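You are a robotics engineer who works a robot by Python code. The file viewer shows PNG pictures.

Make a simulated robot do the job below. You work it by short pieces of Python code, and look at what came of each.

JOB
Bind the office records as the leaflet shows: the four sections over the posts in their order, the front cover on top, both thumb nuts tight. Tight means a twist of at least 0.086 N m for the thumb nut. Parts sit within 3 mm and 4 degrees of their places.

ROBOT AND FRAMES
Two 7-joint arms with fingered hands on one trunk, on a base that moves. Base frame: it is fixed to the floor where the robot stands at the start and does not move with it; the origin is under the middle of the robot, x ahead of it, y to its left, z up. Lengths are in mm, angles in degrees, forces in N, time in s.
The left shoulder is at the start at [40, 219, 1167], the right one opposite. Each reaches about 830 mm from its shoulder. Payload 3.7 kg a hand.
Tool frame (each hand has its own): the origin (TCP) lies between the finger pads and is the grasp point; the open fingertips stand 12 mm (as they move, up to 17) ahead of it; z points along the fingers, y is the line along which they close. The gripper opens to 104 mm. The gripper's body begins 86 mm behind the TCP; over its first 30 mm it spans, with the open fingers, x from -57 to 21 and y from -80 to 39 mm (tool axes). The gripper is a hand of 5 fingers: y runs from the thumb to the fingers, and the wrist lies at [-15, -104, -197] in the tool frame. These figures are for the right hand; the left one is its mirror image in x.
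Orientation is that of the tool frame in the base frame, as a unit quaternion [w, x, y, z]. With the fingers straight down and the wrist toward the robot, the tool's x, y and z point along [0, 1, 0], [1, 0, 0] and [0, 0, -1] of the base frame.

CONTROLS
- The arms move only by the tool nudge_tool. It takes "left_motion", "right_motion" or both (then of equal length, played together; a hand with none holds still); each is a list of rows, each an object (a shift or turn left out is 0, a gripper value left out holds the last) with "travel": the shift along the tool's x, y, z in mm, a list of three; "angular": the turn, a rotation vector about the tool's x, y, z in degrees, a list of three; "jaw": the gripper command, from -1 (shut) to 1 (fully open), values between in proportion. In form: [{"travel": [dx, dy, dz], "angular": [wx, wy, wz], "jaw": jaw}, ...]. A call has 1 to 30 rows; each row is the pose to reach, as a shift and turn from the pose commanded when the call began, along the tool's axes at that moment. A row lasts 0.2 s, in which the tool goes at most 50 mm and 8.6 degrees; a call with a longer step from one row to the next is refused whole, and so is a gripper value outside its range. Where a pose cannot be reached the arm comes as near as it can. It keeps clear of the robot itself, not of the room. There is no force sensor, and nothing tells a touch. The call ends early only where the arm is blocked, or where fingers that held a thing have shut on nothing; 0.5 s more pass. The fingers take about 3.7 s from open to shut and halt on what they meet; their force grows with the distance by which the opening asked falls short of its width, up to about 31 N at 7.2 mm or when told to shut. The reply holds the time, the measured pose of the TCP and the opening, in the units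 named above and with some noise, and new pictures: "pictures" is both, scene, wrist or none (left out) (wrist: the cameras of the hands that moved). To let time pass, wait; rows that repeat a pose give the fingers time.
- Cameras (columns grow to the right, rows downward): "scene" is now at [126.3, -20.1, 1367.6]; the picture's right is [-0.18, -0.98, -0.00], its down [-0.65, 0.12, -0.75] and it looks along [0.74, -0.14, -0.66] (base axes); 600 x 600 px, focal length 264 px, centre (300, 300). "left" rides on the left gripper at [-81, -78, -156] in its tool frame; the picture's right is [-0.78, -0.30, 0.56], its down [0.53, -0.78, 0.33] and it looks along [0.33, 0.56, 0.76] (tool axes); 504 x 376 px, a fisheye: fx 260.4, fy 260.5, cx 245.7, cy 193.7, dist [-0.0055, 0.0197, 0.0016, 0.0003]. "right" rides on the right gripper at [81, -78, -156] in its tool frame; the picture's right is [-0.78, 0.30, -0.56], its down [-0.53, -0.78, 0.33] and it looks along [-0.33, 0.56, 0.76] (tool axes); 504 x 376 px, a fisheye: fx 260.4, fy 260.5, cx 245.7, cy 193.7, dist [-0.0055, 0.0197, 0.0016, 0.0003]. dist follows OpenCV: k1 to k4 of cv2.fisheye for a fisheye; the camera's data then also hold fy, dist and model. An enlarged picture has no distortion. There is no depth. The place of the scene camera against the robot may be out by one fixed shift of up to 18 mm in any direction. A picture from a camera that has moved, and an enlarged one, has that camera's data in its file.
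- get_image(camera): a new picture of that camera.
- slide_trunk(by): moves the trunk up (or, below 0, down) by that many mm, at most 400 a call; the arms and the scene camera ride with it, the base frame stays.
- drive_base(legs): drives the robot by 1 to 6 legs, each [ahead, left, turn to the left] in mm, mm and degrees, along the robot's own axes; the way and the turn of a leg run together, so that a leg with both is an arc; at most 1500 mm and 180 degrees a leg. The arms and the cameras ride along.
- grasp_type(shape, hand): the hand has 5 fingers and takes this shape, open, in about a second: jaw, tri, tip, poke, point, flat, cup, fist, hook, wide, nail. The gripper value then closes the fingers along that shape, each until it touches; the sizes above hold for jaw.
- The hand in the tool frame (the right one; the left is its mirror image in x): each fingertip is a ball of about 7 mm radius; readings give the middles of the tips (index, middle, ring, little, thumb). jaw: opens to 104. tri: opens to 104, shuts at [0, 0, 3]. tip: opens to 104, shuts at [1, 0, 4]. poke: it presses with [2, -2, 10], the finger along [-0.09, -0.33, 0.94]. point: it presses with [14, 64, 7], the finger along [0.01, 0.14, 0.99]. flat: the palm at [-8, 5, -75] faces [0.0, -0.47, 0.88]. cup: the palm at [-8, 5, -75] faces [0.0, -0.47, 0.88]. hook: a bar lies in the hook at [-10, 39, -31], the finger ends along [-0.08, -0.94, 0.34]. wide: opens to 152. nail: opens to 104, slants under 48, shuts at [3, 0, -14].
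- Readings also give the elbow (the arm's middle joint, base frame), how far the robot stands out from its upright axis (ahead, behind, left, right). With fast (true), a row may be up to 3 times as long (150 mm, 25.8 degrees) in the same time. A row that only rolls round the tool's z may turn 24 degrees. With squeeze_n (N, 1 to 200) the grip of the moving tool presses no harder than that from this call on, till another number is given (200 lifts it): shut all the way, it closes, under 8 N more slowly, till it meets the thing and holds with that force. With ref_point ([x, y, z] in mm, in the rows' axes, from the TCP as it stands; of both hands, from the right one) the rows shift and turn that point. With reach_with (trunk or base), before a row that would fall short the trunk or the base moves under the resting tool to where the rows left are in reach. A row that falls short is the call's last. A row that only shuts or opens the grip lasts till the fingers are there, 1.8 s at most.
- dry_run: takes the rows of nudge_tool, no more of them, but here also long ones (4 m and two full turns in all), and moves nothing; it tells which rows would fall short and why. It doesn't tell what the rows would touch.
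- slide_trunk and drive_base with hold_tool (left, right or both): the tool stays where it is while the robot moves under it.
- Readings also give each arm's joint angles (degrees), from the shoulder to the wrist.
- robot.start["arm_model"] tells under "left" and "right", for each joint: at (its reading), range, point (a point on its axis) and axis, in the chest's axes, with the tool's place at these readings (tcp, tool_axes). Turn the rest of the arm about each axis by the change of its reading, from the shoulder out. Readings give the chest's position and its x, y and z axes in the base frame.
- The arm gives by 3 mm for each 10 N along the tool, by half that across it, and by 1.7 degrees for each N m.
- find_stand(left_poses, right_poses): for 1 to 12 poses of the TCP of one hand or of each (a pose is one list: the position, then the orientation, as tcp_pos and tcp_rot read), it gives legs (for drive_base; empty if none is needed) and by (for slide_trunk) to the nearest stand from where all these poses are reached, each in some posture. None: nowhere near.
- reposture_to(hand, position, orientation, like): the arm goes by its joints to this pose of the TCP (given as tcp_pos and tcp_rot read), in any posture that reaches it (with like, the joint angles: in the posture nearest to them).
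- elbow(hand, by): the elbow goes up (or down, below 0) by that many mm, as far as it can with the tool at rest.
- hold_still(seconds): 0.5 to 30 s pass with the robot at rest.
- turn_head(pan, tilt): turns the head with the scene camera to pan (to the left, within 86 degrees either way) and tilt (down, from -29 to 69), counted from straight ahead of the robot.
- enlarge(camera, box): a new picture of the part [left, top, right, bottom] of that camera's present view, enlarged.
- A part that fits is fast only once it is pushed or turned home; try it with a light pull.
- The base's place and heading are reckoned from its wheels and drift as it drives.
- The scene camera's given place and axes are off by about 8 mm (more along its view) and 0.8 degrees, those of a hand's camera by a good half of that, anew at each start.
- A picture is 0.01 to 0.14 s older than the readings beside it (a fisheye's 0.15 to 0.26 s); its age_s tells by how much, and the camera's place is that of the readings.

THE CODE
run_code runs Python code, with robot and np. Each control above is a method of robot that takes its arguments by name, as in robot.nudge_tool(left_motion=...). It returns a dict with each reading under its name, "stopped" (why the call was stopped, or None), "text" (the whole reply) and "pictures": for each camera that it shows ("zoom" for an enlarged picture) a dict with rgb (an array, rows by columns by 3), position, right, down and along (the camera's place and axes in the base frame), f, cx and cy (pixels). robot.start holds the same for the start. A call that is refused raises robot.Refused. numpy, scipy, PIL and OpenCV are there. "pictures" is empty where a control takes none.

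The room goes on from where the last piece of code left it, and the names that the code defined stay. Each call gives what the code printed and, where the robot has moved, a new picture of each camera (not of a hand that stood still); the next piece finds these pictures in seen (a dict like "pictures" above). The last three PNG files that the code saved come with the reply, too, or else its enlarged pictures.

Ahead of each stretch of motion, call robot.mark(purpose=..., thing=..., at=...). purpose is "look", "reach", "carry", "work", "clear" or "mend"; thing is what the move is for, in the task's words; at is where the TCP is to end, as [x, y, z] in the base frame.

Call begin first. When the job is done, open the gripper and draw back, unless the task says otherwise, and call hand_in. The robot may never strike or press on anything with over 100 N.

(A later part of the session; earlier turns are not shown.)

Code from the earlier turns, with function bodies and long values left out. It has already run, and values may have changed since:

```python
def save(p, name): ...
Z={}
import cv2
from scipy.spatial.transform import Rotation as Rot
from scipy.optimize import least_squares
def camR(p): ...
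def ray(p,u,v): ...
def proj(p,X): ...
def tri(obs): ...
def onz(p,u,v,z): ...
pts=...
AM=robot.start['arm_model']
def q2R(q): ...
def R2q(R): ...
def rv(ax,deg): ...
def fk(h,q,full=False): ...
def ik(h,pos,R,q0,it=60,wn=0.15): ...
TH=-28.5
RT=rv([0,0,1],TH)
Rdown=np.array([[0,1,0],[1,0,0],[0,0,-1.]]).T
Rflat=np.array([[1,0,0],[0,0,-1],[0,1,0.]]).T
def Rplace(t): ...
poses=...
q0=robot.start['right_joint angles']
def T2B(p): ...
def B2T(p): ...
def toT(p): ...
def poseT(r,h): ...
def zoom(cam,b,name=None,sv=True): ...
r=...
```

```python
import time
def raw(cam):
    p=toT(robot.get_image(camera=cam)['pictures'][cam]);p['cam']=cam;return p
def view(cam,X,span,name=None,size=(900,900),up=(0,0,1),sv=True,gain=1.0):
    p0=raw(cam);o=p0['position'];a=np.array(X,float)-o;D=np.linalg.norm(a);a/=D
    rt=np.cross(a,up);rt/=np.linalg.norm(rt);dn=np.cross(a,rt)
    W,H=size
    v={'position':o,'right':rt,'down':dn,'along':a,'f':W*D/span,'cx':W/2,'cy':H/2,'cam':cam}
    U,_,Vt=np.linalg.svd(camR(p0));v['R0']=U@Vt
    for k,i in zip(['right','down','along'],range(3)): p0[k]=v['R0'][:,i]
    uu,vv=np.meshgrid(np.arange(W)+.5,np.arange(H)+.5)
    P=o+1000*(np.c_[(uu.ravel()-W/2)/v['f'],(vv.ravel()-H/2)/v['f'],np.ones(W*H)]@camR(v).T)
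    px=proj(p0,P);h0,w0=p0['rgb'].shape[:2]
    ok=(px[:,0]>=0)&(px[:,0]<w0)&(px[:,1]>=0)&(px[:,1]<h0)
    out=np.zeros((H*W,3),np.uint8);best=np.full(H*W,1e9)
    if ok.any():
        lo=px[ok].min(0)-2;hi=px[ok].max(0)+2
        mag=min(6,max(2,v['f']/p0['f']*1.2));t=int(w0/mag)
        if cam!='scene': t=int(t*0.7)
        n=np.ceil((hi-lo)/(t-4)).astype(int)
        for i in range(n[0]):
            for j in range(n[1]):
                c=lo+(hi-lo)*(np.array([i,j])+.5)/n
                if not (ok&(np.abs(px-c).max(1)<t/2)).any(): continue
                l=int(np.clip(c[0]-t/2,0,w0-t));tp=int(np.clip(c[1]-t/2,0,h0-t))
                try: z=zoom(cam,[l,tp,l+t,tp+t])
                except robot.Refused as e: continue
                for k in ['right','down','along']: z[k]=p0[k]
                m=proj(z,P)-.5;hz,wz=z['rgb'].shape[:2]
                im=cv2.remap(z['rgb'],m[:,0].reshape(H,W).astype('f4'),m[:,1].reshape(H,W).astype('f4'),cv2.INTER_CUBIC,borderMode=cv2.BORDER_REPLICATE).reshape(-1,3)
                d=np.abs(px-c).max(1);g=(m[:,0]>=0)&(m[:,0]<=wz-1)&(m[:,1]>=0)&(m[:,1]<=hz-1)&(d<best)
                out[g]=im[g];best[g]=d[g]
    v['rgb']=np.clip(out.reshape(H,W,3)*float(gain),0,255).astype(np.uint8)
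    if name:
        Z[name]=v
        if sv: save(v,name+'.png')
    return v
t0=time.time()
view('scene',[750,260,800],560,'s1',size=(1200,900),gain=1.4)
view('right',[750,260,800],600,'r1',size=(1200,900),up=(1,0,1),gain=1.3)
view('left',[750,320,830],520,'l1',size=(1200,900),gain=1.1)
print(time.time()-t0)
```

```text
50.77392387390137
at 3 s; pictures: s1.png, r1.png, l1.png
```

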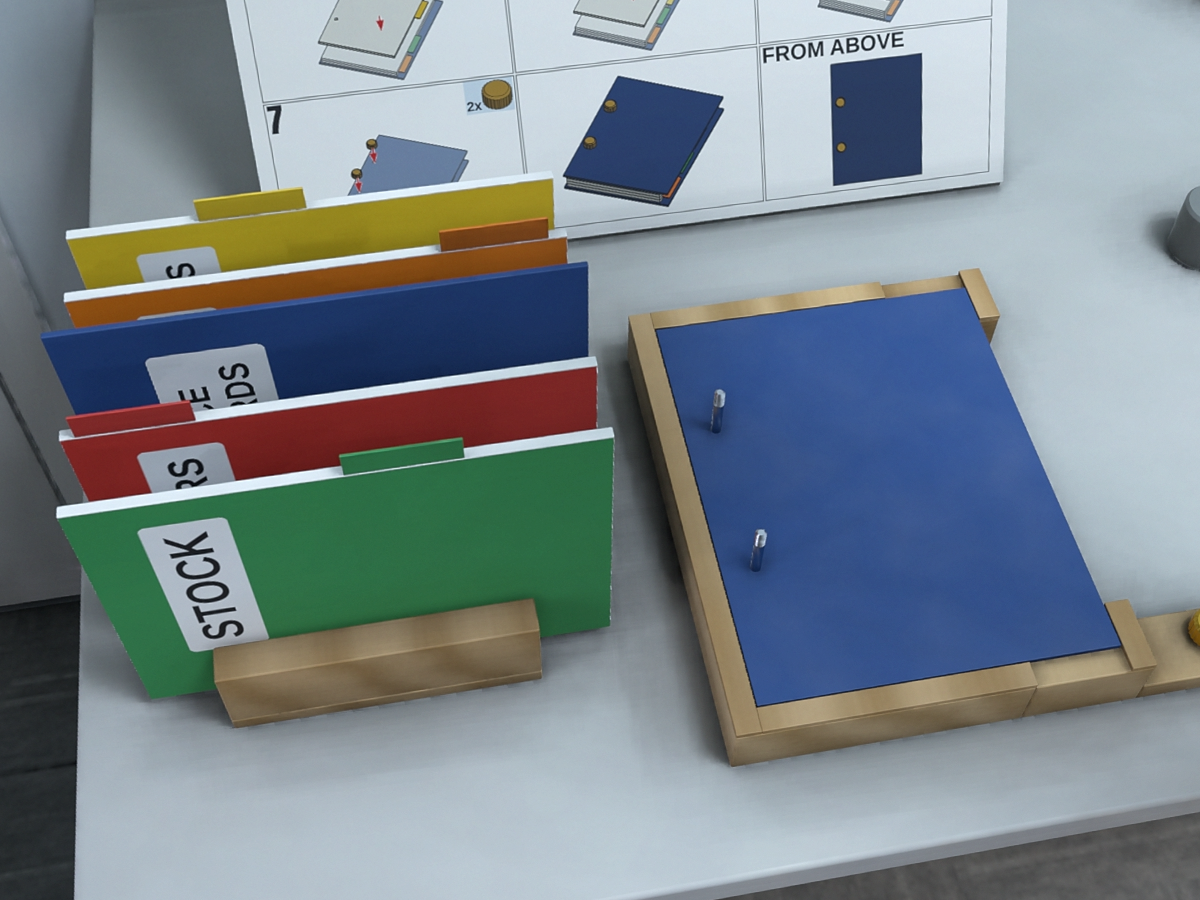

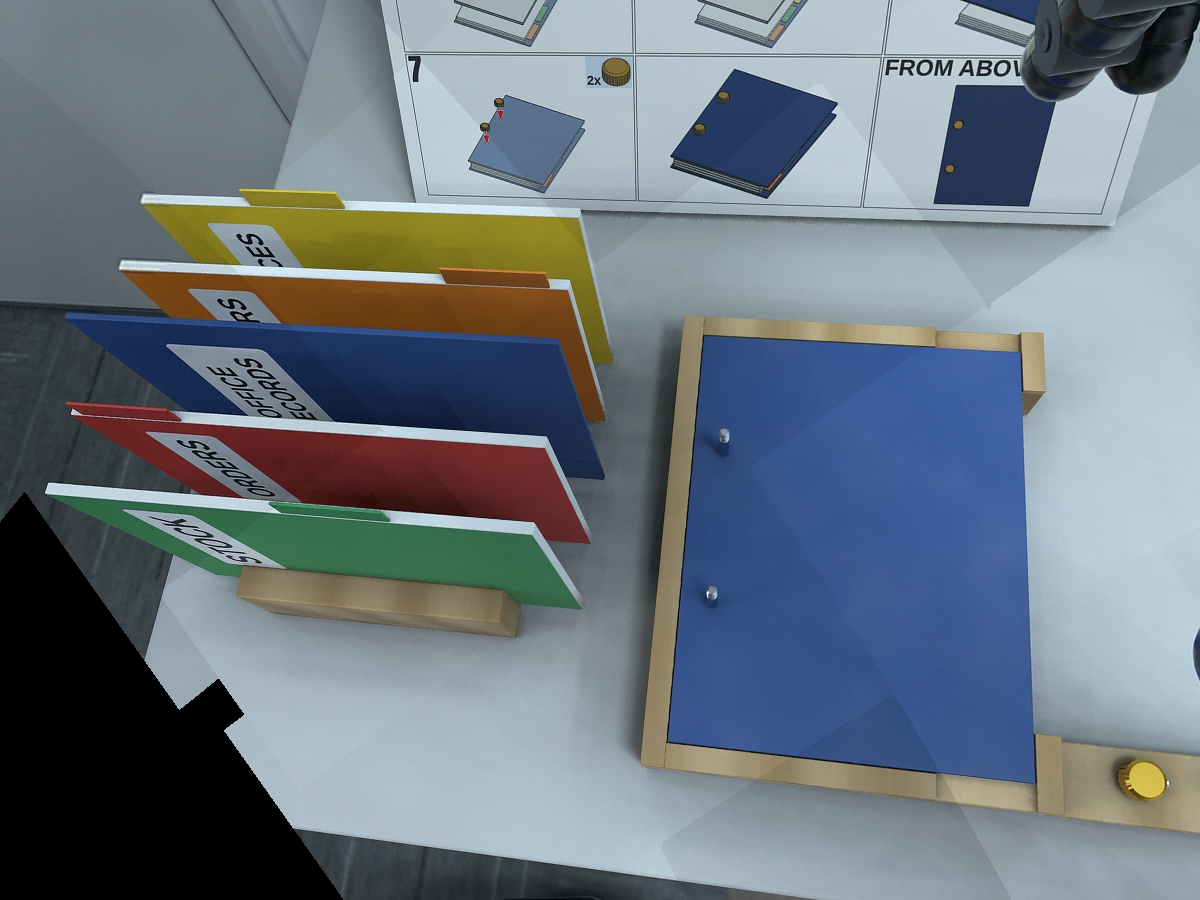

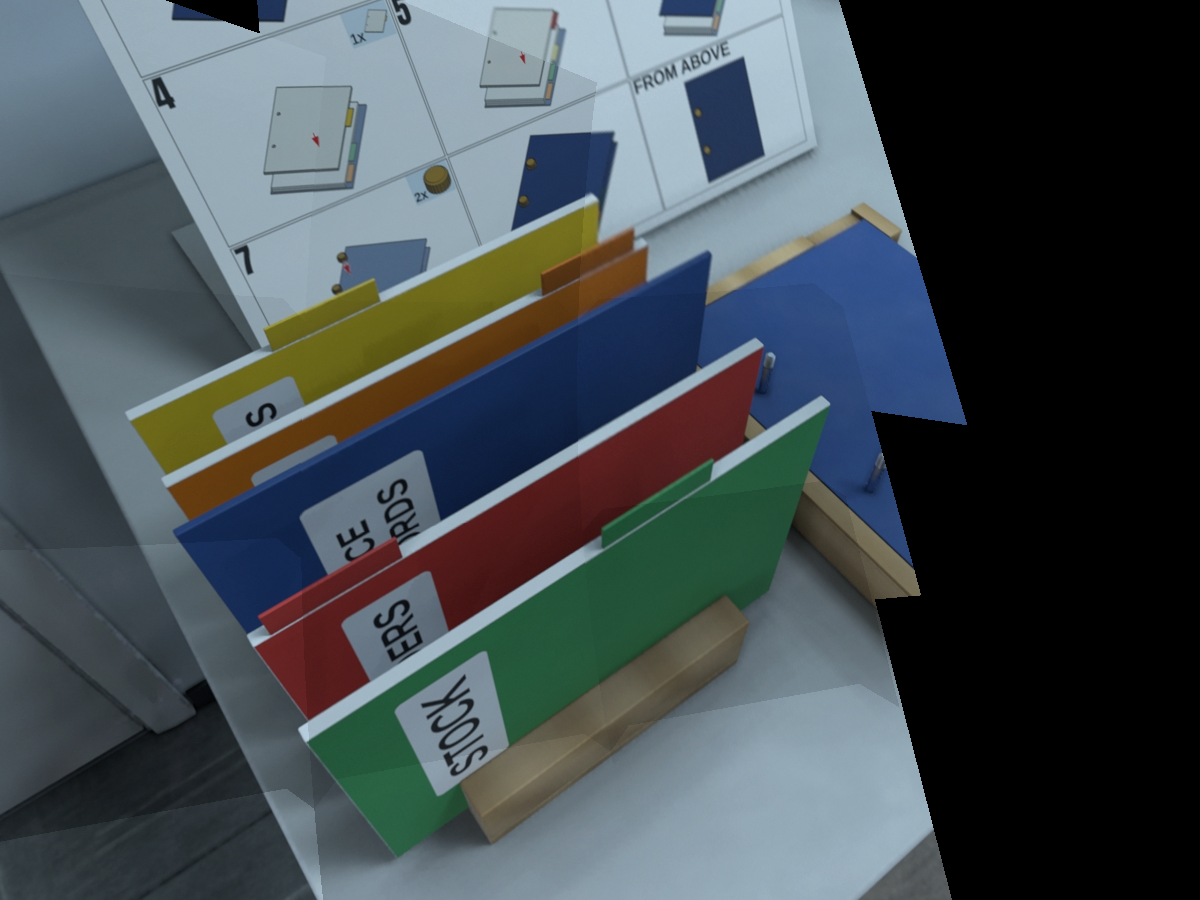

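```python
for n in ['rack','tray','r_rack','r_tray','l_rack']:
    if 'cam' not in Z[n]:
        Z[n]=toT(Z[n]);Z[n]['cam']={'r_':'right','l_':'left'}.get(n[:2],'scene');Z[n]['old']=True
OBS={k:list(v) for k,v in pts.items() if k not in('bk_NR','bk_FR')}
def add(n,d):
    for k,uv in d.items(): OBS.setdefault(k,[]).append((n,*uv))
add('s1',dict(g_TL=(58,519),g_TR=(613,438),g_BR=(610,625),g_BL=(150,698),g_TLb=(57,507),g_TRb=(612,427),r_TL=(61,441),r_TR=(597,366),b_TL=(43,340),b_TR=(588,267),o_TL=(66,303),o_TR=(567,238),y_TL=(67,240),y_TR=(553,179),post1=(761,532),post1b=(756,567),post2=(720,392),post2b=(716,429),tr_NL=(735,736),tr_FL=(628,316),tr_FR=(979,268),st_F=(998,316),st_N1=(1128,600),st_N2=(1155,665),st_N3=(1133,669),tr_NLb=(731,766),leaf_BR=(1002,182),gt_L=(340,456),gt_R=(463,439),yt_L=(194,201),yt_R=(303,189),rk_L=(216,681),rk_R=(540,630)))
add('r1',dict(g_TL=(46,492),g_TR=(531,534),g_BR=(579,608),g_BL=(217,574),g_TLb=(49,483),g_TRb=(534,522),r_TL=(71,415),r_TR=(544,447),b_TL=(65,319),b_TR=(557,346),o_TL=(119,270),o_TR=(568,290),y_TL=(140,204),y_TR=(579,218),y_BR=(611,363),post1=(712,591),post2=(724,433),tr_NL=(641,764),tr_FL=(684,316),tr_FR=(1043,333),st_F=(1046,391),st_N1=(1061,737),st_N2=(1064,815),st_N3=(1038,813),leaf_BR=(1113,225),gt_L=(269,504),gt_R=(382,513),yt_L=(239,190),yt_R=(336,194),rk_L=(237,595),rk_R=(501,622)))
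add('l1',dict(g_TL=(306,741),g_TR=(829,405),g_BR=(769,590),g_BL=(398,857),g_TLb=(299,729),g_TRb=(822,396),r_TL=(255,648),r_TR=(763,346),b_TL=(177,535),b_TR=(711,255),o_TL=(167,489),o_TR=(647,246),y_TL=(130,420),y_TR=(598,201),post2=(770,355),tr_FR=(864,203),leaf_BR=(815,146),gt_L=(603,531),gt_R=(713,461),yt_L=(265,330),yt_R=(375,280),rk_L=(480,813),rk_R=(749,623)))
CAL={c:np.zeros(6) for c in ['scene','right','left']}
def cor(p,cal=None,bo=None):
    c=(cal or CAL)[p['cam']];R0=p.get('R0',None)
    if R0 is None: R0=camR(p)
    D=R0@Rot.from_rotvec(np.radians(c[3:])).as_matrix()@R0.T
    q={k:v for k,v in p.items()};pos=p['position']+R0@c[:3]
    if p.get('old') and bo is not None:
        B=rv([0,0,1],bo[2]);pos=B@pos+[bo[0],bo[1],0];D=B@D
    q['position']=pos
    for k in ['right','down','along']: q[k]=D@p[k]
    return q
PT={}
def BA(verbose=True,extra=None):
    global CAL
    ks=[k for k in OBS if len(OBS[k])>1]
    X0=np.array([tri([(Z[n],u,v) for n,u,v in OBS[k]])[0] for k in ks])
    byv={}
    for i,k in enumerate(ks):
        for n,u,v in OBS[k]: byv.setdefault(n,[]).append((i,u,v))
    byv={n:np.array(a) for n,a in byv.items()}
    def f(x,det=False):
        cal={'scene':x[:6],'right':x[6:12],'left':x[12:18]};bo=x[18:21];X=x[21:].reshape(-1,3);res=[];dd={}
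        for n,a in byv.items():
            e=proj(cor(Z[n],cal,bo),X[a[:,0].astype(int)])-a[:,1:];dd[n]=e
            res.append(e.ravel()/max(1.0,Z[n]['f']/1300))
        if det: return dd
        res+=[x[:3]/10,x[3:6]/.6,x[6:9]/3,x[9:12]/.35,x[12:15]/3,x[15:18]/.35,bo/[8,8,.6]]
        if extra: res.append(extra(dict(zip(ks,X)),cal))
        return np.concatenate(res)
    s=least_squares(f,np.r_[np.zeros(21),X0.ravel()],loss='soft_l1',f_scale=2)
    x=s.x;CAL={'scene':x[:6],'right':x[6:12],'left':x[12:18]}
    sd=np.sqrt(np.diag(np.linalg.inv(s.jac.T@s.jac)))
    with np.printoptions(precision=2):
        for i,c in enumerate(CAL): print(c,CAL[c],'sd',sd[6*i:6*i+6])
        print('base',x[18:21])
    for n,e in f(x,True).items():
        m=np.linalg.norm(e,axis=1);print(n,'rms %.2f'%np.sqrt((m**2).mean()),'worst',ks[int(byv[n][m.argmax(),0])],'%.1f'%m.max())
    for k,X,d in zip(ks,x[21:].reshape(-1,3),sd[21:].reshape(-1,3)):
        PT[k]=X
        if verbose is True or (verbose and k in verbose): print(k,X,d)
BA()
```

```text
scene [-0.86 10.16  6.97  0.15  0.11 -0.35] sd [2.47 2.26 3.99 0.08 0.22 0.22]
right [-0.17  0.91  1.38  0.08  0.25  0.23] sd [2.59 2.31 2.25 0.14 0.19 0.21]
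left [-2.14 -0.35 -1.55 -0.09  0.05 -0.16] sd [2.5  2.39 2.51 0.15 0.19 0.21]
base [-0.72 -3.53  0.03]
rack rms 1.07 worst y_TR 1.8
r_rack rms 1.20 worst b_TR 2.8
l_rack rms 1.02 worst g_BR 2.2
s1 rms 1.06 worst g_BL 2.0
r1 rms 0.74 worst g_BR 2.5
l1 rms 0.73 worst b_TL 1.5
tray rms 0.52 worst tr_NLb 1.0
r_tray rms 1.03 worst tr_FR 2.0
g_TL [683.2 475.5 891.4] [2.7 3.2 4.5]
g_TR [682.2 266.7 891. ] [2.6 2.5 4.5]
g_BR [682.4 267.  744.8] [2.7 2.8 6.2]
r_TR [718.1 266.6 891.5] [2.9 2.5 4.5]
r_TL [718.4 475.3 891.4] [2.9 3.2 4.5]
b_TL [755.5 478.  909.8] [3.3 3.3 4.3]
b_TR [755.  263.2 908.9] [3.2 2.6 4.3]
o_TL [790.7 475.3 891.3] [3.6 3.3 4.5]
o_TR [790.2 266.2 890.9] [3.6 2.6 4.5]
y_TL [826.4 475.  892. ] [4.  3.4 4.5]
y_TR [826.  265.8 891.3] [3.9 2.7 4.5]
y_BR [827.5 267.3 743.2] [4.1 3.  6.5]
post1 [686.6 198.  797.3] [2.7 2.9 5.6]
post2 [766.8 197.7 797.7] [3.4 3.  5.6]
post1b [687.5 198.1 767.6] [2.8 3.  6. ]
post2b [767.3 198.  768.8] [3.5 3.1 6.1]
tr_NL [607.3 226.3 767.9] [2.3 2.8 5.9]
tr_NLb [607.3 225.8 736.9] [2.4 2.9 6.4]
tr_FL [847.2 225.3 767.9] [4.3 3.  6.1]
tr_FR [844.9  36.2 769.8] [4.4 4.4 6.2]
g_BL [683.7 475.6 743.7] [2.8 3.5 6.3]
g_TLb [687.5 475.6 891.5] [2.7 3.2 4.5]
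g_TRb [686.7 266.3 891.7] [2.6 2.5 4.5]
st_F [814.4  34.6 765.1] [4.4 4.6 6.8]
st_N1 [639.6  36.3 768. ] [2.7 4.4 6.3]
st_N2 [606.2  37.  768. ] [2.5 4.3 6.3]
st_N3 [605.7  48.1 769.1] [2.5 4.2 6.2]
leaf_BR [934.3 -15.7 739.5] [5.6 5.2 6.8]
gt_L [682.7 370.  903.4] [2.6 2.6 4.3]
gt_R [682.9 323.9 902.6] [2.6 2.5 4.4]
yt_L [826.6 419.2 904.3] [4.  2.9 4.4]
yt_R [826.5 373.5 903.6] [3.9 2.7 4.4]
rk_L [667.3 440.5 780.4] [2.6 3.1 5.8]
rk_R [666.  300.9 779.1] [2.5 2.7 5.8]
at 3 s; pictures: none, as the robot has not moved
```

```python
from scipy.spatial.transform import Slerp
from scipy.ndimage import gaussian_filter1d
def orth(M):
    U,_,Vt=np.linalg.svd(M);return U@Vt
# camera mount in the tool frame (nominal), from readings
MNT={}
for h,sx in (('right',1),('left',-1)):
    p=robot.start['pictures'][h];R=q2R(robot.start[h+'_tcp_rot']);t=np.array(robot.start[h+'_tcp_pos'])
    MNT[h]=(R.T@(p['position']-t),orth(R.T@camR(p)))
    with np.printoptions(precision=4): print(MNT[h])
def tcp(h='right',p=None):
    p=p or raw(h);R=orth(p.get('R0',camR(p)))@MNT[h][1].T
    return p['position']-R@MNT[h][0],R
def jw(w): return float(np.clip(w/52-1,-1,1))
def dense(start,wps,rnd):
    P=[start[0]]+[np.array(w[0],float) for w in wps];Rs=[start[1]]+[w[1] for w in wps]
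    pp=[];qq=[];ss=[]
    for i in range(len(P)-1):
        d=max(np.linalg.norm(P[i+1]-P[i]),np.degrees(np.linalg.norm(Rot.from_matrix(Rs[i].T@Rs[i+1]).as_rotvec()))*5.5)
        n=max(4,int(d*2));t=np.arange(n+(i==len(P)-2))/n
        pp.append(P[i]+np.outer(t,P[i+1]-P[i]));qq.append(Slerp([0,1],Rot.from_matrix([Rs[i],Rs[i+1]]))(t).as_quat());ss.append(i+t)
    pp=np.vstack(pp);qq=np.vstack(qq);ss=np.concatenate(ss)
    for i in range(1,len(qq)):
        if qq[i]@qq[i-1]<0: qq[i]*=-1
    if rnd and len(wps)>1:
        k=int(rnd*8)+1;A=np.pad(np.c_[pp,qq,ss],((k,k),(0,0)),'edge');A=gaussian_filter1d(A,rnd*2,axis=0,mode='nearest',truncate=3)
        pp,qq,ss=A[:,:3],A[:,3:7],A[:,7]
    return pp,Rot.from_quat(qq),ss
def plan(h,wps,vmax=42,wmax=7.5,jaw=None,n=None,rnd=12,start=None,ramp=3):
    start=start or tcp(h);pp,RR,ss=dense(start,wps,rnd)
    c=np.r_[0,np.cumsum(np.maximum(np.linalg.norm(np.diff(pp,axis=0),axis=1)/vmax,np.degrees((RR[:-1].inv()*RR[1:]).magnitude())/wmax)+1e-9)]
    prof=lambda n: np.minimum(1,np.minimum(np.arange(1,n+1),np.arange(n,0,-1))/ramp)
    if n is None:
        n=1
        while prof(n).sum()<c[-1]: n+=1
    s=np.cumsum(prof(n));s=np.minimum(s/s[-1]*c[-1],c[-1])
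    Rk=Slerp(c,RR)(s).as_matrix();Pk=np.c_[[np.interp(s,c,pp[:,i]) for i in range(3)]].T;sk=np.interp(s,c,ss)
    rows=[]
    for p,R,u in zip(Pk,Rk,sk):
        row={'travel':[float(x) for x in start[1].T@(p-start[0])],'angular':[float(x) for x in np.degrees(Rot.from_matrix(start[1].T@R).as_rotvec())]}
        if jaw is not None: row['jaw']=float(jaw(u)) if callable(jaw) else jaw
        rows.append(row)
    plan.last=(Pk,Rk)
    return rows
def show(r,h='right'):
    global LAST;LAST=r
    p,R=tcp(h)
    print('t',r['time'],'stopped',r['stopped'],'| tcp',p,'grip',r[h+'_grip_width'],'chest z',r['chest position'][2])
    with np.printoptions(precision=3): print(' x',R[:,0],'y',R[:,1],'z',R[:,2])
    print(' tips',r[h+'_fingertips'],'\n q',r[h+'_joint angles'],'elbow',B2T(r[h+'_elbow']))
    ex=[l for l in r['text'].split('\n') if not l.startswith(('left_','right_','time','trunk travel','robot x','stands','chest','head'))]
    if ex: print(ex)
Lp=([800,625,885],rv([0,0,1],-80)@Rdown)
lr=plan('left',[([720,630,960],rv([0,0,1],-35)@Rdown),Lp],jaw=None)
rr=plan('right',[([770,260,1040],Rdown),([793,372,945],Rdown)],jaw=jw(20),n=len(lr),rnd=25)
print(len(lr))
print(robot.dry_run(left_motion=lr,right_motion=rr)['text'])
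```

```text
(array([  83.2735,  -76.836 , -154.3096]), array([[-0.7775, -0.5342, -0.3318],
       [ 0.2957, -0.7762,  0.5568],
       [-0.555 ,  0.3348,  0.7615]]))
(array([ -81.4106,  -77.2345, -155.1761]), array([[-0.7749,  0.5351,  0.3364],
       [-0.2961, -0.7775,  0.5547],
       [ 0.5584,  0.3302,  0.761 ]]))
14
every row is in reach
left fingertips at the last pose, as now bent (base frame): [[978.0, 116.0, 885.0], [994.0, 110.0, 884.0], [1010.0, 104.0, 888.0], [1025.0, 102.0, 907.0], [1021.0, 225.0, 886.0]]
right fingertips at the last pose, as now bent (base frame): [[929.0, -72.0, 943.0], [922.0, -87.0, 942.0], [914.0, -102.0, 946.0], [905.0, -114.0, 965.0], [824.0, -21.0, 944.0]]
at 3 s; pictures: scene
```

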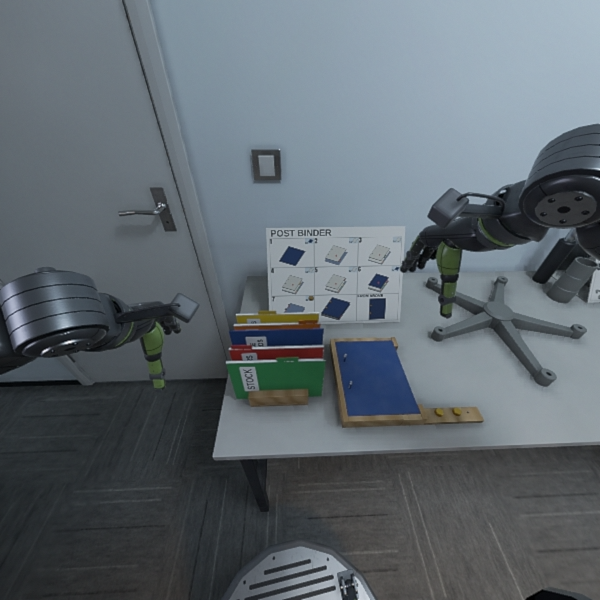

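```python
MNT['right']=(np.array([82.8,-77.1,-155.3]),MNT['right'][1])
def mark(purpose,thing,p): robot.mark(purpose=purpose,thing=thing,at=[float(x) for x in T2B(p)])
mark('reach','orange section',[793,372,945])
r=robot.nudge_tool(left_motion=lr,right_motion=rr)
show(r);show(r,'left')
view('left',[793,372,950],300,'l2')
view('right',[793,372,900],330,'r2',up=(1,0,1),gain=1.3)
view('scene',[793,372,950],300,'s2',gain=1.4);
```

```text
t 7.1 stopped None | tcp [791.2 373.  945.9] grip 20.9 chest z 1167.1
 x [-0.     1.     0.001] y [1.    0.    0.002] z [ 0.002  0.001 -1.   ]
 tips [[5.9, 16.8, 3.7], [-10.6, 17.3, 4.2], [-27.4, 17.9, 1.1], [-41.9, 20.3, -12.0], [-0.4, -17.6, 2.6]] 
 q [73.8, 19.1, -71.9, 90.7, 38.7, -91.0, 71.1] elbow [ 593.6   84.3 1087.4]
["left joints allow a turn about the tool's z of: [0.0, -190.0]", "right joints allow a turn about the tool's z of: [90.0, -130.0]"]
t 7.1 stopped None | tcp [799.5 625.1 885. ] grip 103.6 chest z 1167.1
 x [ 0.984  0.178 -0.006] y [ 0.178 -0.984 -0.005] z [-0.007  0.004 -1.   ]
 tips [[-5.7, 58.8, 3.0], [10.6, 59.3, 4.2], [28.8, 60.7, 0.2], [42.8, 56.8, -18.7], [-0.1, -59.4, 1.9]] 
 q [75.4, 23.5, -65.2, 34.1, 103.3, -83.3, -82.3] elbow [ 500.8  712.8 1101.5]
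["left joints allow a turn about the tool's z of: [0.0, -190.0]", "right joints allow a turn about the tool's z of: [90.0, -130.0]"]
at 7 s; pictures: scene, right, left, l2.png, r2.png, s2.png
```

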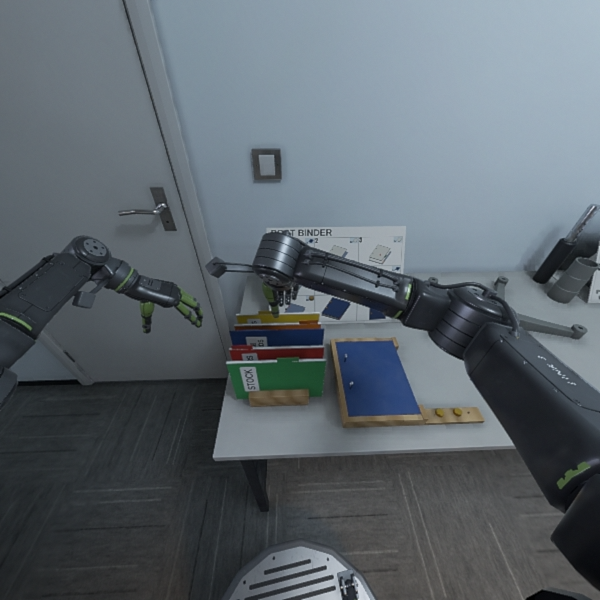

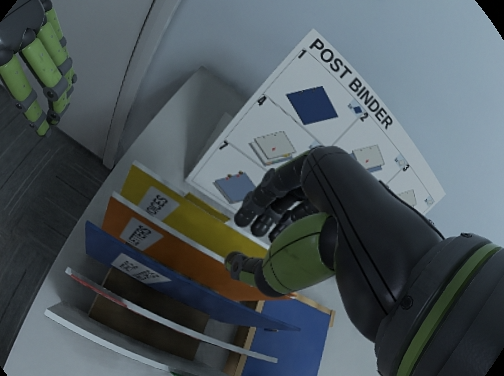

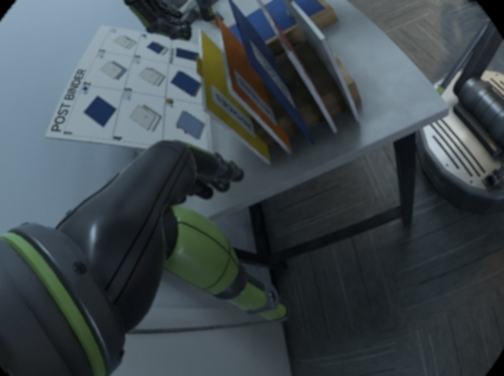

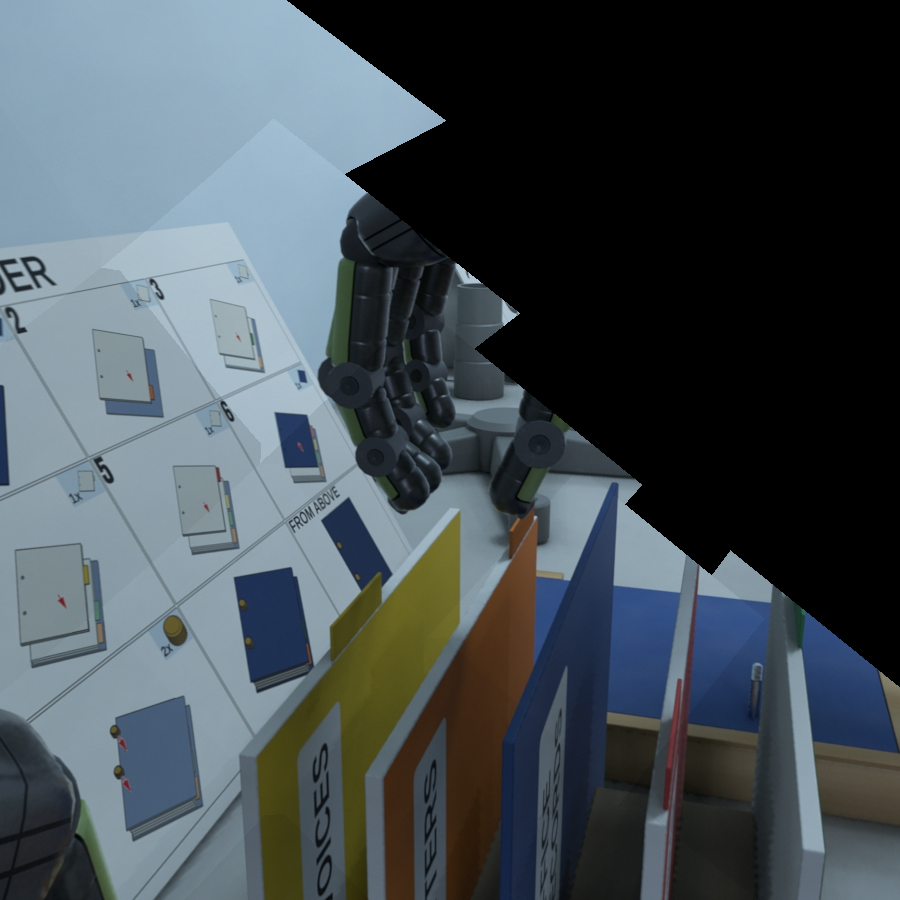

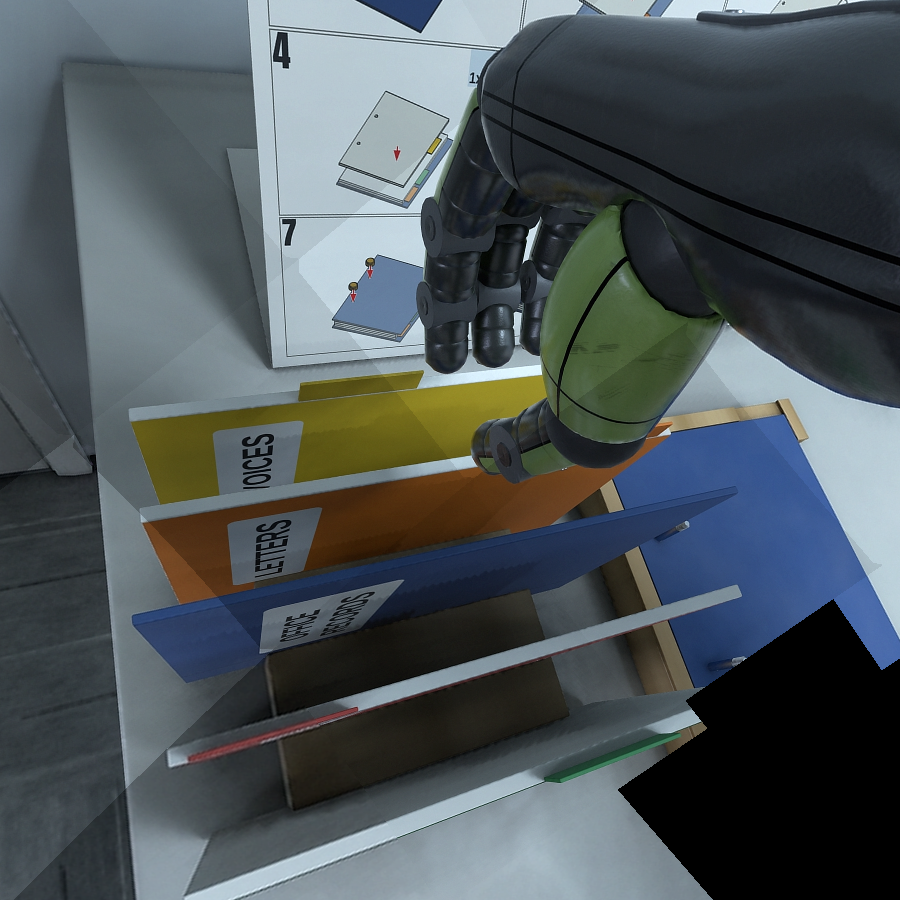

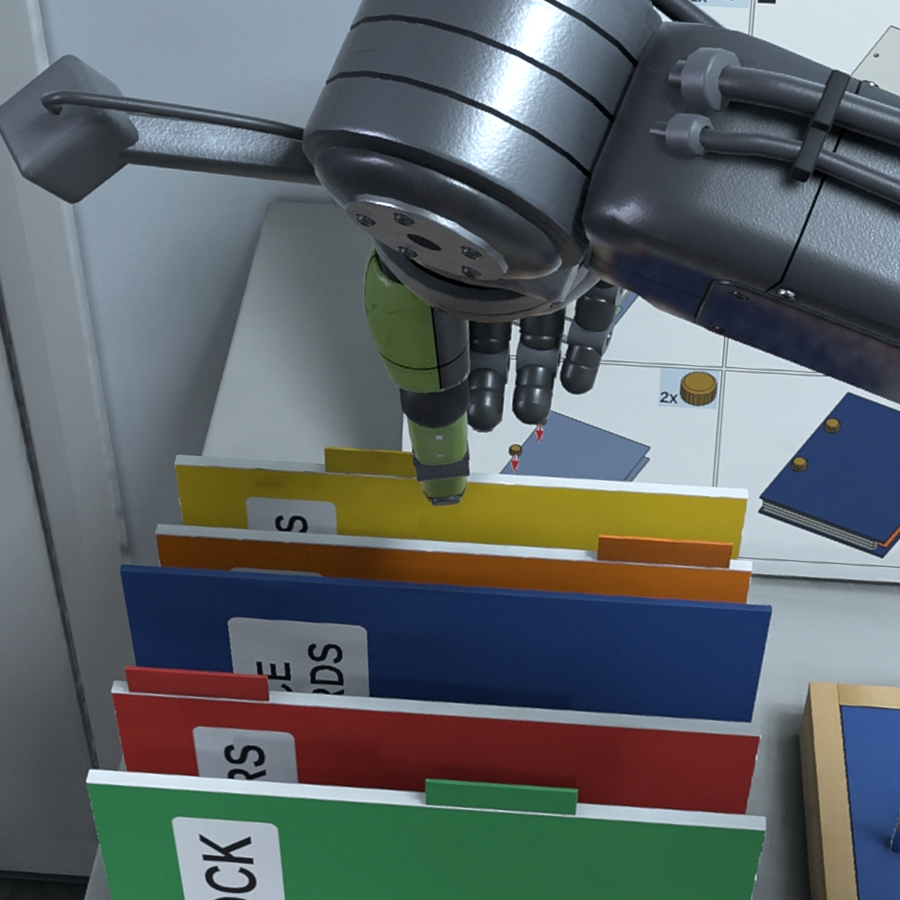

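```python
add('l2',dict(y_TL=(256,759),o_TL=(384,779),b_TL=(513,743),g_TL=(825,851),g_TLb=(803,850),y_TR=(461,511),b_TR=(618,484),o_TR=(538,518),post1=(757,666),yt_L=(334,626),yt_R=(381,573)))
add('r2',dict(y_TL=(130,420),o_TL=(141,521),b_TL=(133,624),r_TL=(169,767),g_TLb=(186,893),b_TR=(737,491),r_TR=(741,596),post2=(687,526),post1=(743,661),tr_FR=(789,398),st_F=(808,437),yt_L=(300,383),yt_R=(423,372)))
add('s2',dict(g_TL=(88,783),r_TL=(113,694),b_TL=(121,573),o_TL=(157,534),y_TL=(176,465),y_TR=(747,498),o_TR=(752,571),b_TR=(771,612),r_TR=(759,737),g_TR=(765,831)))
def extra(P,cal):
    e=[np.linalg.norm(P[c+'_TL']-P[c+'_TR'])-210 for c in 'groy']
    e+=[(P[k][2]-P['g_TL'][2])*2 for k in ['g_TR','y_TL','y_TR','o_TL','o_TR','r_TL','r_TR']]
    return np.array(e)
BA(extra=extra)
def onplane(p,u,v,X,n):
    o,d=ray(cor(p),u,v);return o+d*((np.array(X)-o)@n)/(d@n)
p,R=tcp()
print('reading',poseT(r,'right')[0])
for k,uv,x in [('idx tip c',(408,490),6),('idx tip end',(408,513),6),('DIP',(375,458),14),('DIP out',(355,460),14),('PIP',(349,385),14),('PIP out',(320,380),10),('MCP out',(340,240),12),('th tip',(510,494),0),('th end',(512,516),0),('th tip out',(532,506),0),('th IP',(540,444),9),('th IP out',(565,446),9),('th up',(569,428),0)]:
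    print(k,R.T@(onplane(Z['l2'],*uv,p+R[:,0]*x,R[:,0])-p))
tips=p+np.array(r['right_fingertips'])@R.T
for n in ['l2','r2','s2']: print(n,proj(cor(Z[n]),tips).tolist())
```

```text
scene [ 1.63 12.9   3.26  0.07 -0.1  -0.52] sd [0.81 1.87 1.58 0.06 0.07 0.07]
right [-1.01  4.1  -0.44  0.17  0.11 -0.03] sd [1.32 0.85 1.78 0.06 0.06 0.05]
left [-0.37  3.68 -4.8  -0.32 -0.01 -0.3 ] sd [1.33 0.85 1.82 0.06 0.06 0.08]
base [-0.24 -2.91  0.03]
rack rms 0.98 worst y_TR 1.7
r_rack rms 1.34 worst b_TR 3.2
l_rack rms 1.05 worst g_BR 2.3
s1 rms 1.09 worst g_BL 2.0
r1 rms 0.86 worst g_BR 2.5
l1 rms 0.90 worst b_TL 1.9
l2 rms 0.87 worst y_TL 1.3
s2 rms 1.18 worst b_TL 2.0
r2 rms 1.32 worst post2 3.1
tray rms 0.50 worst tr_NLb 0.9
r_tray rms 1.05 worst tr_FR 2.1
g_TL [677.5 475.  890.7] [0.3 0.3 2.4]
g_TR [677.4 266.  890.5] [0.4 0.4 2.4]
g_BR [677.5 266.4 744. ] [0.6 0.5 2.5]
r_TR [713.3 266.1 890.8] [0.4 0.4 2.4]
r_TL [713.  475.2 890.5] [0.3 0.3 2.4]
b_TL [750.4 478.2 908.5] [0.3 0.2 2.4]
b_TR [750.5 263.  908.4] [0.4 0.4 2.4]
o_TL [785.2 475.3 890.5] [0.3 0.2 2.4]
o_TR [785.4 266.  890.5] [0.4 0.4 2.4]
y_TL [821.4 475.5 890.5] [0.3 0.3 2.4]
y_TR [821.4 265.9 890.5] [0.5 0.4 2.4]
y_BR [822.8 267.4 742.2] [1.3 0.7 2.9]
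post1 [682.4 197.4 796.3] [0.5 0.4 2.4]
post2 [761.8 197.5 797.3] [0.6 0.4 2.4]
post1b [683.1 197.5 766.9] [1.  0.6 2.6]
post2b [762.9 197.8 768. ] [1.2 0.5 2.6]
tr_NL [602.7 225.3 767.2] [0.6 0.5 2.5]
tr_NLb [602.7 224.8 736.2] [0.8 0.6 2.6]
tr_FL [842.7 225.5 766.8] [1.  0.5 2.6]
tr_FR [841.1  36.3 769.2] [0.8 0.6 2.5]
g_BL [677.9 475.3 742.7] [0.6 0.5 2.7]
g_TLb [682.2 475.1 890.3] [0.3 0.3 2.4]
g_TRb [681.9 265.7 891.3] [0.5 0.4 2.4]
st_F [808.9  35.5 767.4] [0.8 0.8 2.6]
st_N1 [636.   35.1 766.8] [0.8 0.9 3.1]
st_N2 [602.5  35.6 766.9] [0.7 0.9 3. ]
st_N3 [602.   46.7 768. ] [0.7 0.8 3. ]
leaf_BR [930.9 -15.3 738.5] [1.6 1.1 2.9]
gt_L [677.5 369.4 902.8] [0.4 0.4 2.4]
gt_R [677.9 323.3 902.2] [0.4 0.4 2.4]
yt_L [821.4 419.4 903.4] [0.3 0.3 2.4]
yt_R [821.6 373.6 902.8] [0.4 0.3 2.4]
rk_L [661.6 440.  779.5] [0.5 0.4 2.6]
rk_R [660.9 300.2 778.4] [0.6 0.5 2.6]
reading [792.3 374.3 945.6]
idx tip c [ 6.  18.3  9.2]
idx tip end [ 6.  18.4 17.5]
DIP [14.  27.1 -3.7]
DIP out [14.  34.2 -2.4]
PIP [ 14.   35.7 -27.9]
PIP out [ 10.   47.6 -28. ]
MCP out [ 12.   38.3 -74.3]
th tip [  0.  -15.9   9.4]
th end [  0.  -16.7  17.1]
th tip out [ -0.  -23.5  12.9]
th IP [  9.  -27.3 -11.4]
th IP out [  9.  -35.4 -11.4]
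th up [ -0.  -35.1 -15. ]
l2 [[412.14442882469797, 474.8841185139939], [425.07314992959493, 462.93375462960665], [436.89422538691986, 442.3496097922855], [441.64778385916765, 398.8637935595804], [515.5929722571904, 474.9255472616884]]
r2 [[448.23519940345665, 344.04246355190946], [494.5578938444114, 339.4169450058547], [543.034668369749, 328.47067128646836], [596.4689573958198, 295.0783733487558], [500.69298270156895, 438.05390452229386]]
s2 [[433.43089066784466, 398.6473069004597], [481.85427986663547, 401.6353087264263], [531.597526227771, 396.559612443427], [576.7106427598724, 365.0514838014574], [443.40671676752856, 467.03599428863816]]
at 7 s; pictures: none, as the robot has not moved
```

```python
KN=[('l2',tips[0],(408,491)),('l2',tips[4],(510,494)),('r2',tips[0],(446,352)),('r2',tips[1],(493,347)),('r2',tips[4],(495,446)),('s2',tips[1],(485,413)),('s2',tips[2],(532,406)),('s2',tips[3],(579,377)),('s2',tips[4],(444,485))]
def extra(P,cal):
    e=[np.linalg.norm(P[c+'_TL']-P[c+'_TR'])-210 for c in 'groy']
    e+=[(P[k][2]-P['g_TL'][2])*2 for k in ['g_TR','y_TL','y_TR','o_TL','o_TR','r_TL','r_TR']]
    cc={n:cor(Z[n],cal) for n in set(k[0] for k in KN)}
    for n,X,uv in KN:
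        e+=list((proj(cc[n],X)[0]-uv)/Z[n]['f']*np.linalg.norm(X-Z[n]['position'])/1.0)
    return np.array(e)
BA(extra=extra)
for k,uv,x in [('idx tip c',(408,490),6),('idx tip end',(408,513),6),('DIP',(375,458),14),('DIP out',(355,460),14),('PIP',(349,385),14),('PIP out',(320,380),10),('MCP out',(340,240),12),('th tip',(510,494),0),('th end',(512,516),0),('th tip out',(532,506),0),('th IP',(540,444),9),('th IP out',(565,446),9),('th up',(569,428),0)]:
    print(k,R.T@(onplane(Z['l2'],*uv,p+R[:,0]*x,R[:,0])-p))
for n,X,uv in KN: print(n,proj(cor(Z[n]),X)[0]-uv)
```

```text
scene [ 1.51  8.84  0.04  0.06 -0.11 -0.51] sd [0.79 0.73 0.59 0.06 0.07 0.07]
right [ 1.82  2.29 -4.37  0.17  0.1  -0.02] sd [0.4  0.31 0.46 0.05 0.06 0.05]
left [-3.27  1.78 -8.77 -0.33 -0.04 -0.28] sd [0.45 0.37 0.56 0.06 0.06 0.07]
base [-0.07 -2.79  0.03]
rack rms 0.97 worst y_TR 1.6
r_rack rms 1.32 worst b_TR 3.2
l_rack rms 1.05 worst g_BR 2.3
s1 rms 1.10 worst g_BL 2.0
r1 rms 0.86 worst g_BR 2.5
l1 rms 0.92 worst b_TL 2.0
l2 rms 0.86 worst post1 1.3
s2 rms 1.18 worst b_TL 2.0
r2 rms 1.34 worst post2 3.2
tray rms 0.49 worst tr_NLb 0.9
r_tray rms 1.06 worst tr_FR 2.1
g_TL [677.5 475.2 896.1] [0.3 0.3 0.5]
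g_TR [677.5 266.2 895.9] [0.4 0.3 0.6]
g_BR [677.6 266.7 749.4] [0.6 0.5 1. ]
r_TR [713.3 266.4 896.1] [0.4 0.3 0.6]
r_TL [713.  475.3 895.9] [0.3 0.3 0.6]
b_TL [750.4 478.3 914. ] [0.2 0.2 0.6]
b_TR [750.5 263.2 913.7] [0.4 0.3 0.6]
o_TL [785.2 475.4 896. ] [0.2 0.2 0.6]
o_TR [785.4 266.3 895.8] [0.4 0.3 0.6]
y_TL [821.3 475.5 895.9] [0.3 0.2 0.6]
y_TR [821.3 266.1 895.9] [0.4 0.3 0.6]
y_BR [822.7 267.7 747.6] [1.3 0.7 1.8]
post1 [682.4 197.7 801.6] [0.5 0.4 0.7]
post2 [761.8 197.8 802.6] [0.6 0.4 0.7]
post1b [683.1 197.8 772.2] [1.  0.5 1.2]
post2b [762.9 198.1 773.3] [1.2 0.5 1.2]
tr_NL [602.7 225.6 772.6] [0.5 0.5 1. ]
tr_NLb [602.8 225.2 741.5] [0.7 0.5 1.2]
tr_FL [842.7 225.7 772.1] [1.  0.4 1.1]
tr_FR [841.1  36.7 774.4] [0.8 0.6 0.9]
g_BL [677.9 475.4 748.2] [0.6 0.5 1.4]
g_TLb [682.2 475.2 895.7] [0.2 0.3 0.6]
g_TRb [682.  265.9 896.6] [0.4 0.4 0.8]
st_F [808.9  35.8 772.5] [0.8 0.8 1.2]
st_N1 [636.1  35.4 772.1] [0.8 0.9 2. ]
st_N2 [602.6  35.9 772.2] [0.7 0.9 1.9]
st_N3 [602.   47.1 773.3] [0.7 0.8 1.8]
leaf_BR [931.  -15.  743.6] [1.6 1.1 1.7]
gt_L [677.6 369.6 908.2] [0.4 0.3 0.8]
gt_R [677.9 323.5 907.5] [0.4 0.4 0.8]
yt_L [821.3 419.6 908.8] [0.3 0.3 0.6]
yt_R [821.5 373.8 908.2] [0.4 0.3 0.6]
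rk_L [661.7 440.2 785. ] [0.5 0.4 1.2]
rk_R [661.  300.4 783.7] [0.5 0.4 1.1]
idx tip c [ 6.  18.2  3.8]
idx tip end [ 6.  18.3 12.1]
DIP [14. 27. -9.]
DIP out [14.  34.1 -7.8]
PIP [ 14.   35.6 -33.2]
PIP out [ 10.   47.5 -33.4]
MCP out [ 12.   38.2 -79.7]
th tip [  0.  -15.9   4. ]
th end [ -0.  -16.8  11.8]
th tip out [ -0.  -23.6   7.6]
th IP [  9.  -27.4 -16.7]
th IP out [  9.  -35.4 -16.7]
th up [ -0.  -35.1 -20.3]
l2 [ 4.1 -1. ]
l2 [ 5.2 -3.9]
r2 [-1.8  1.2]
r2 [-3.3  1.4]
r2 [ 0.3 -0.5]
s2 [-2.9  0.3]
s2 [-0.5  2.3]
s2 [-2.6  0.1]
s2 [-0.1 -6.1]
at 7 s; pictures: none, as the robot has not moved
```

```python
def go(wps,h='right',squeeze=None,tail=None,quiet=False,**kw):
    rows=plan(h,wps,**kw)
    if tail:
        for j in tail: rows.append(dict(rows[-1],jaw=float(j)))
    a={h+'_motion':rows}
    if squeeze: a['squeeze_n']=squeeze
    r=robot.nudge_tool(**a)
    if not quiet: print(len(rows),'rows');show(r,h)
    return r
Rg=rv([0,1,0],6)@Rdown
mark('reach','orange section',[788.5,357,900])
r=go([([788.5,357,922],Rg),([788.5,357,900],Rg)],jaw=jw(12),vmax=14,rnd=5,ramp=2)
view('left',[788,360,915],150,'l3',gain=1.4)
view('right',[788,360,900],130,'r3',up=(1,0,1),gain=1.3);
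```

```text
5 rows
t 8.5 stopped None | tcp [789.5 357.2 899.9] grip 10.9 chest z 1167.1
 x [-0.001  1.     0.002] y [ 0.994  0.001 -0.105] z [-0.105  0.002 -0.994]
 tips [[6.7, 12.8, 4.4], [-11.6, 13.0, 4.1], [-26.7, 13.7, -0.2], [-41.6, 16.1, -11.5], [-0.5, -13.3, 2.8]] 
 q [69.6, 20.4, -71.5, 87.2, 41.1, -87.7, 68.1] elbow [ 584.7   78.4 1064.5]
["right joints allow a turn about the tool's z of: [90.0, -120.0]"]
at 9 s; pictures: scene, right, l3.png, r3.png
```

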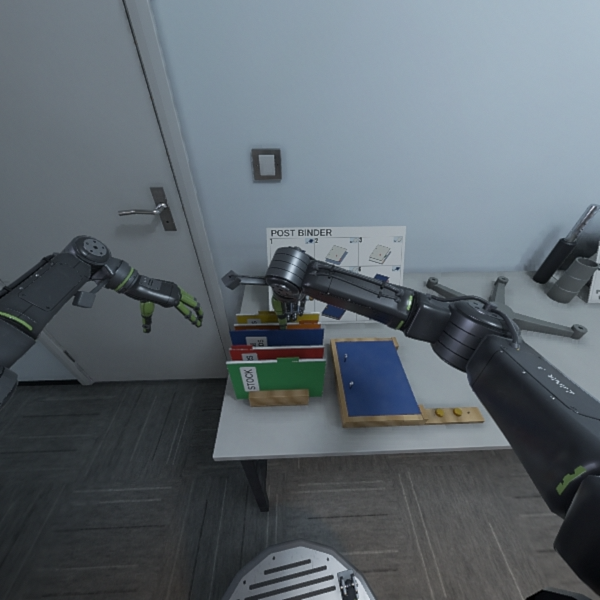

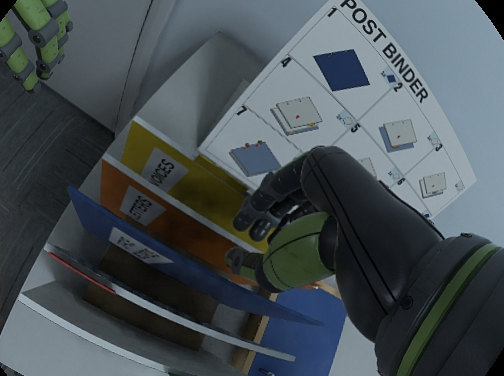

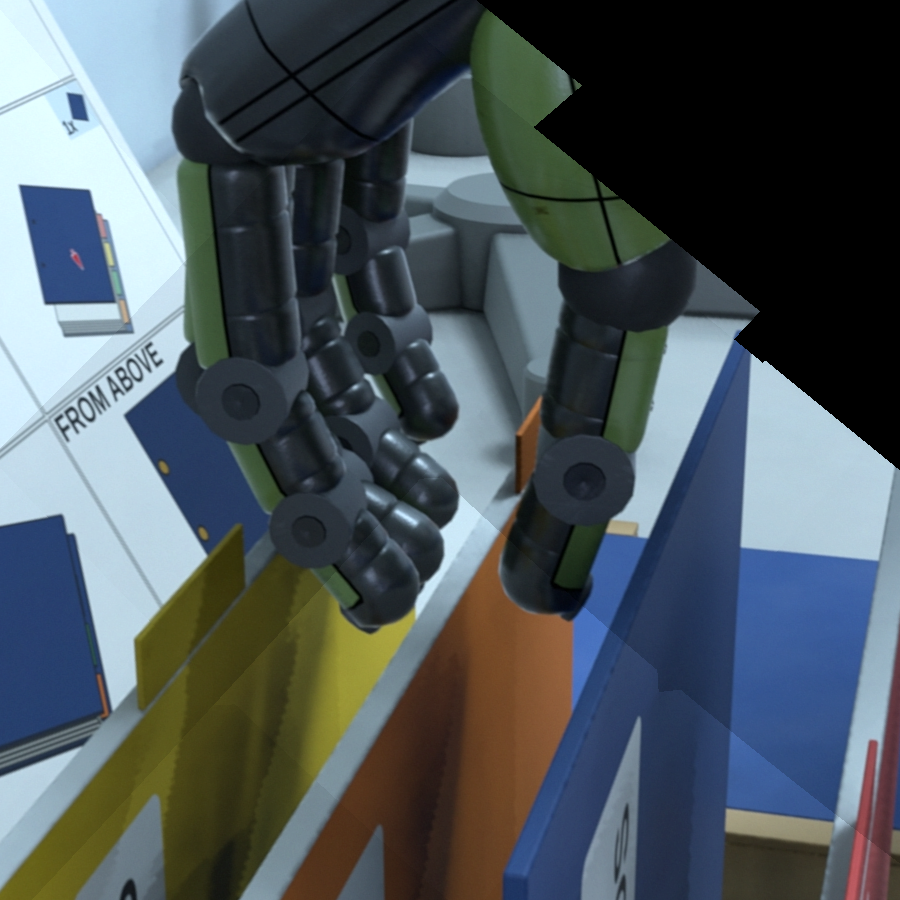

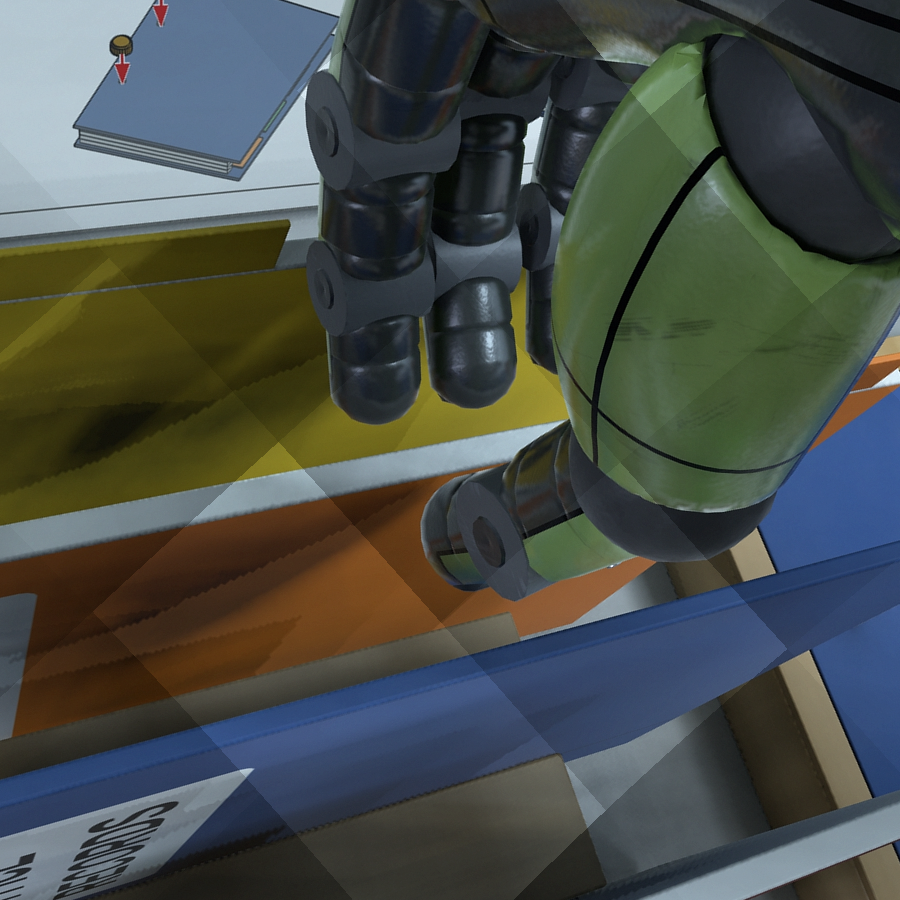

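```python
mark('reach','orange section',[788,357,883])
r=go([([788,357,883],Rg)],vmax=12,ramp=2,tail=[-1,-1])
view('left',[788,360,895],150,'l3',gain=1.4);
```

```text
5 rows
t 11.2 stopped None | tcp [787.5 357.6 884.6] grip 0.0 chest z 1167.0
 x [-0.007  1.     0.001] y [ 0.995  0.007 -0.1  ] z [-0.1    0.    -0.995]
 tips [[5.8, 4.7, 3.8], [-9.9, 4.7, 2.3], [-26.5, 4.5, 0.7], [-43.0, 2.3, -12.4], [1.3, -9.5, 3.4]] 
 q [68.8, 20.9, -73.5, 86.9, 40.4, -85.3, 68.9] elbow [ 584.7   72.7 1062.3]
["right joints allow a turn about the tool's z of: [80.0, -120.0]"]
at 11 s; pictures: scene, right, l3.png
```

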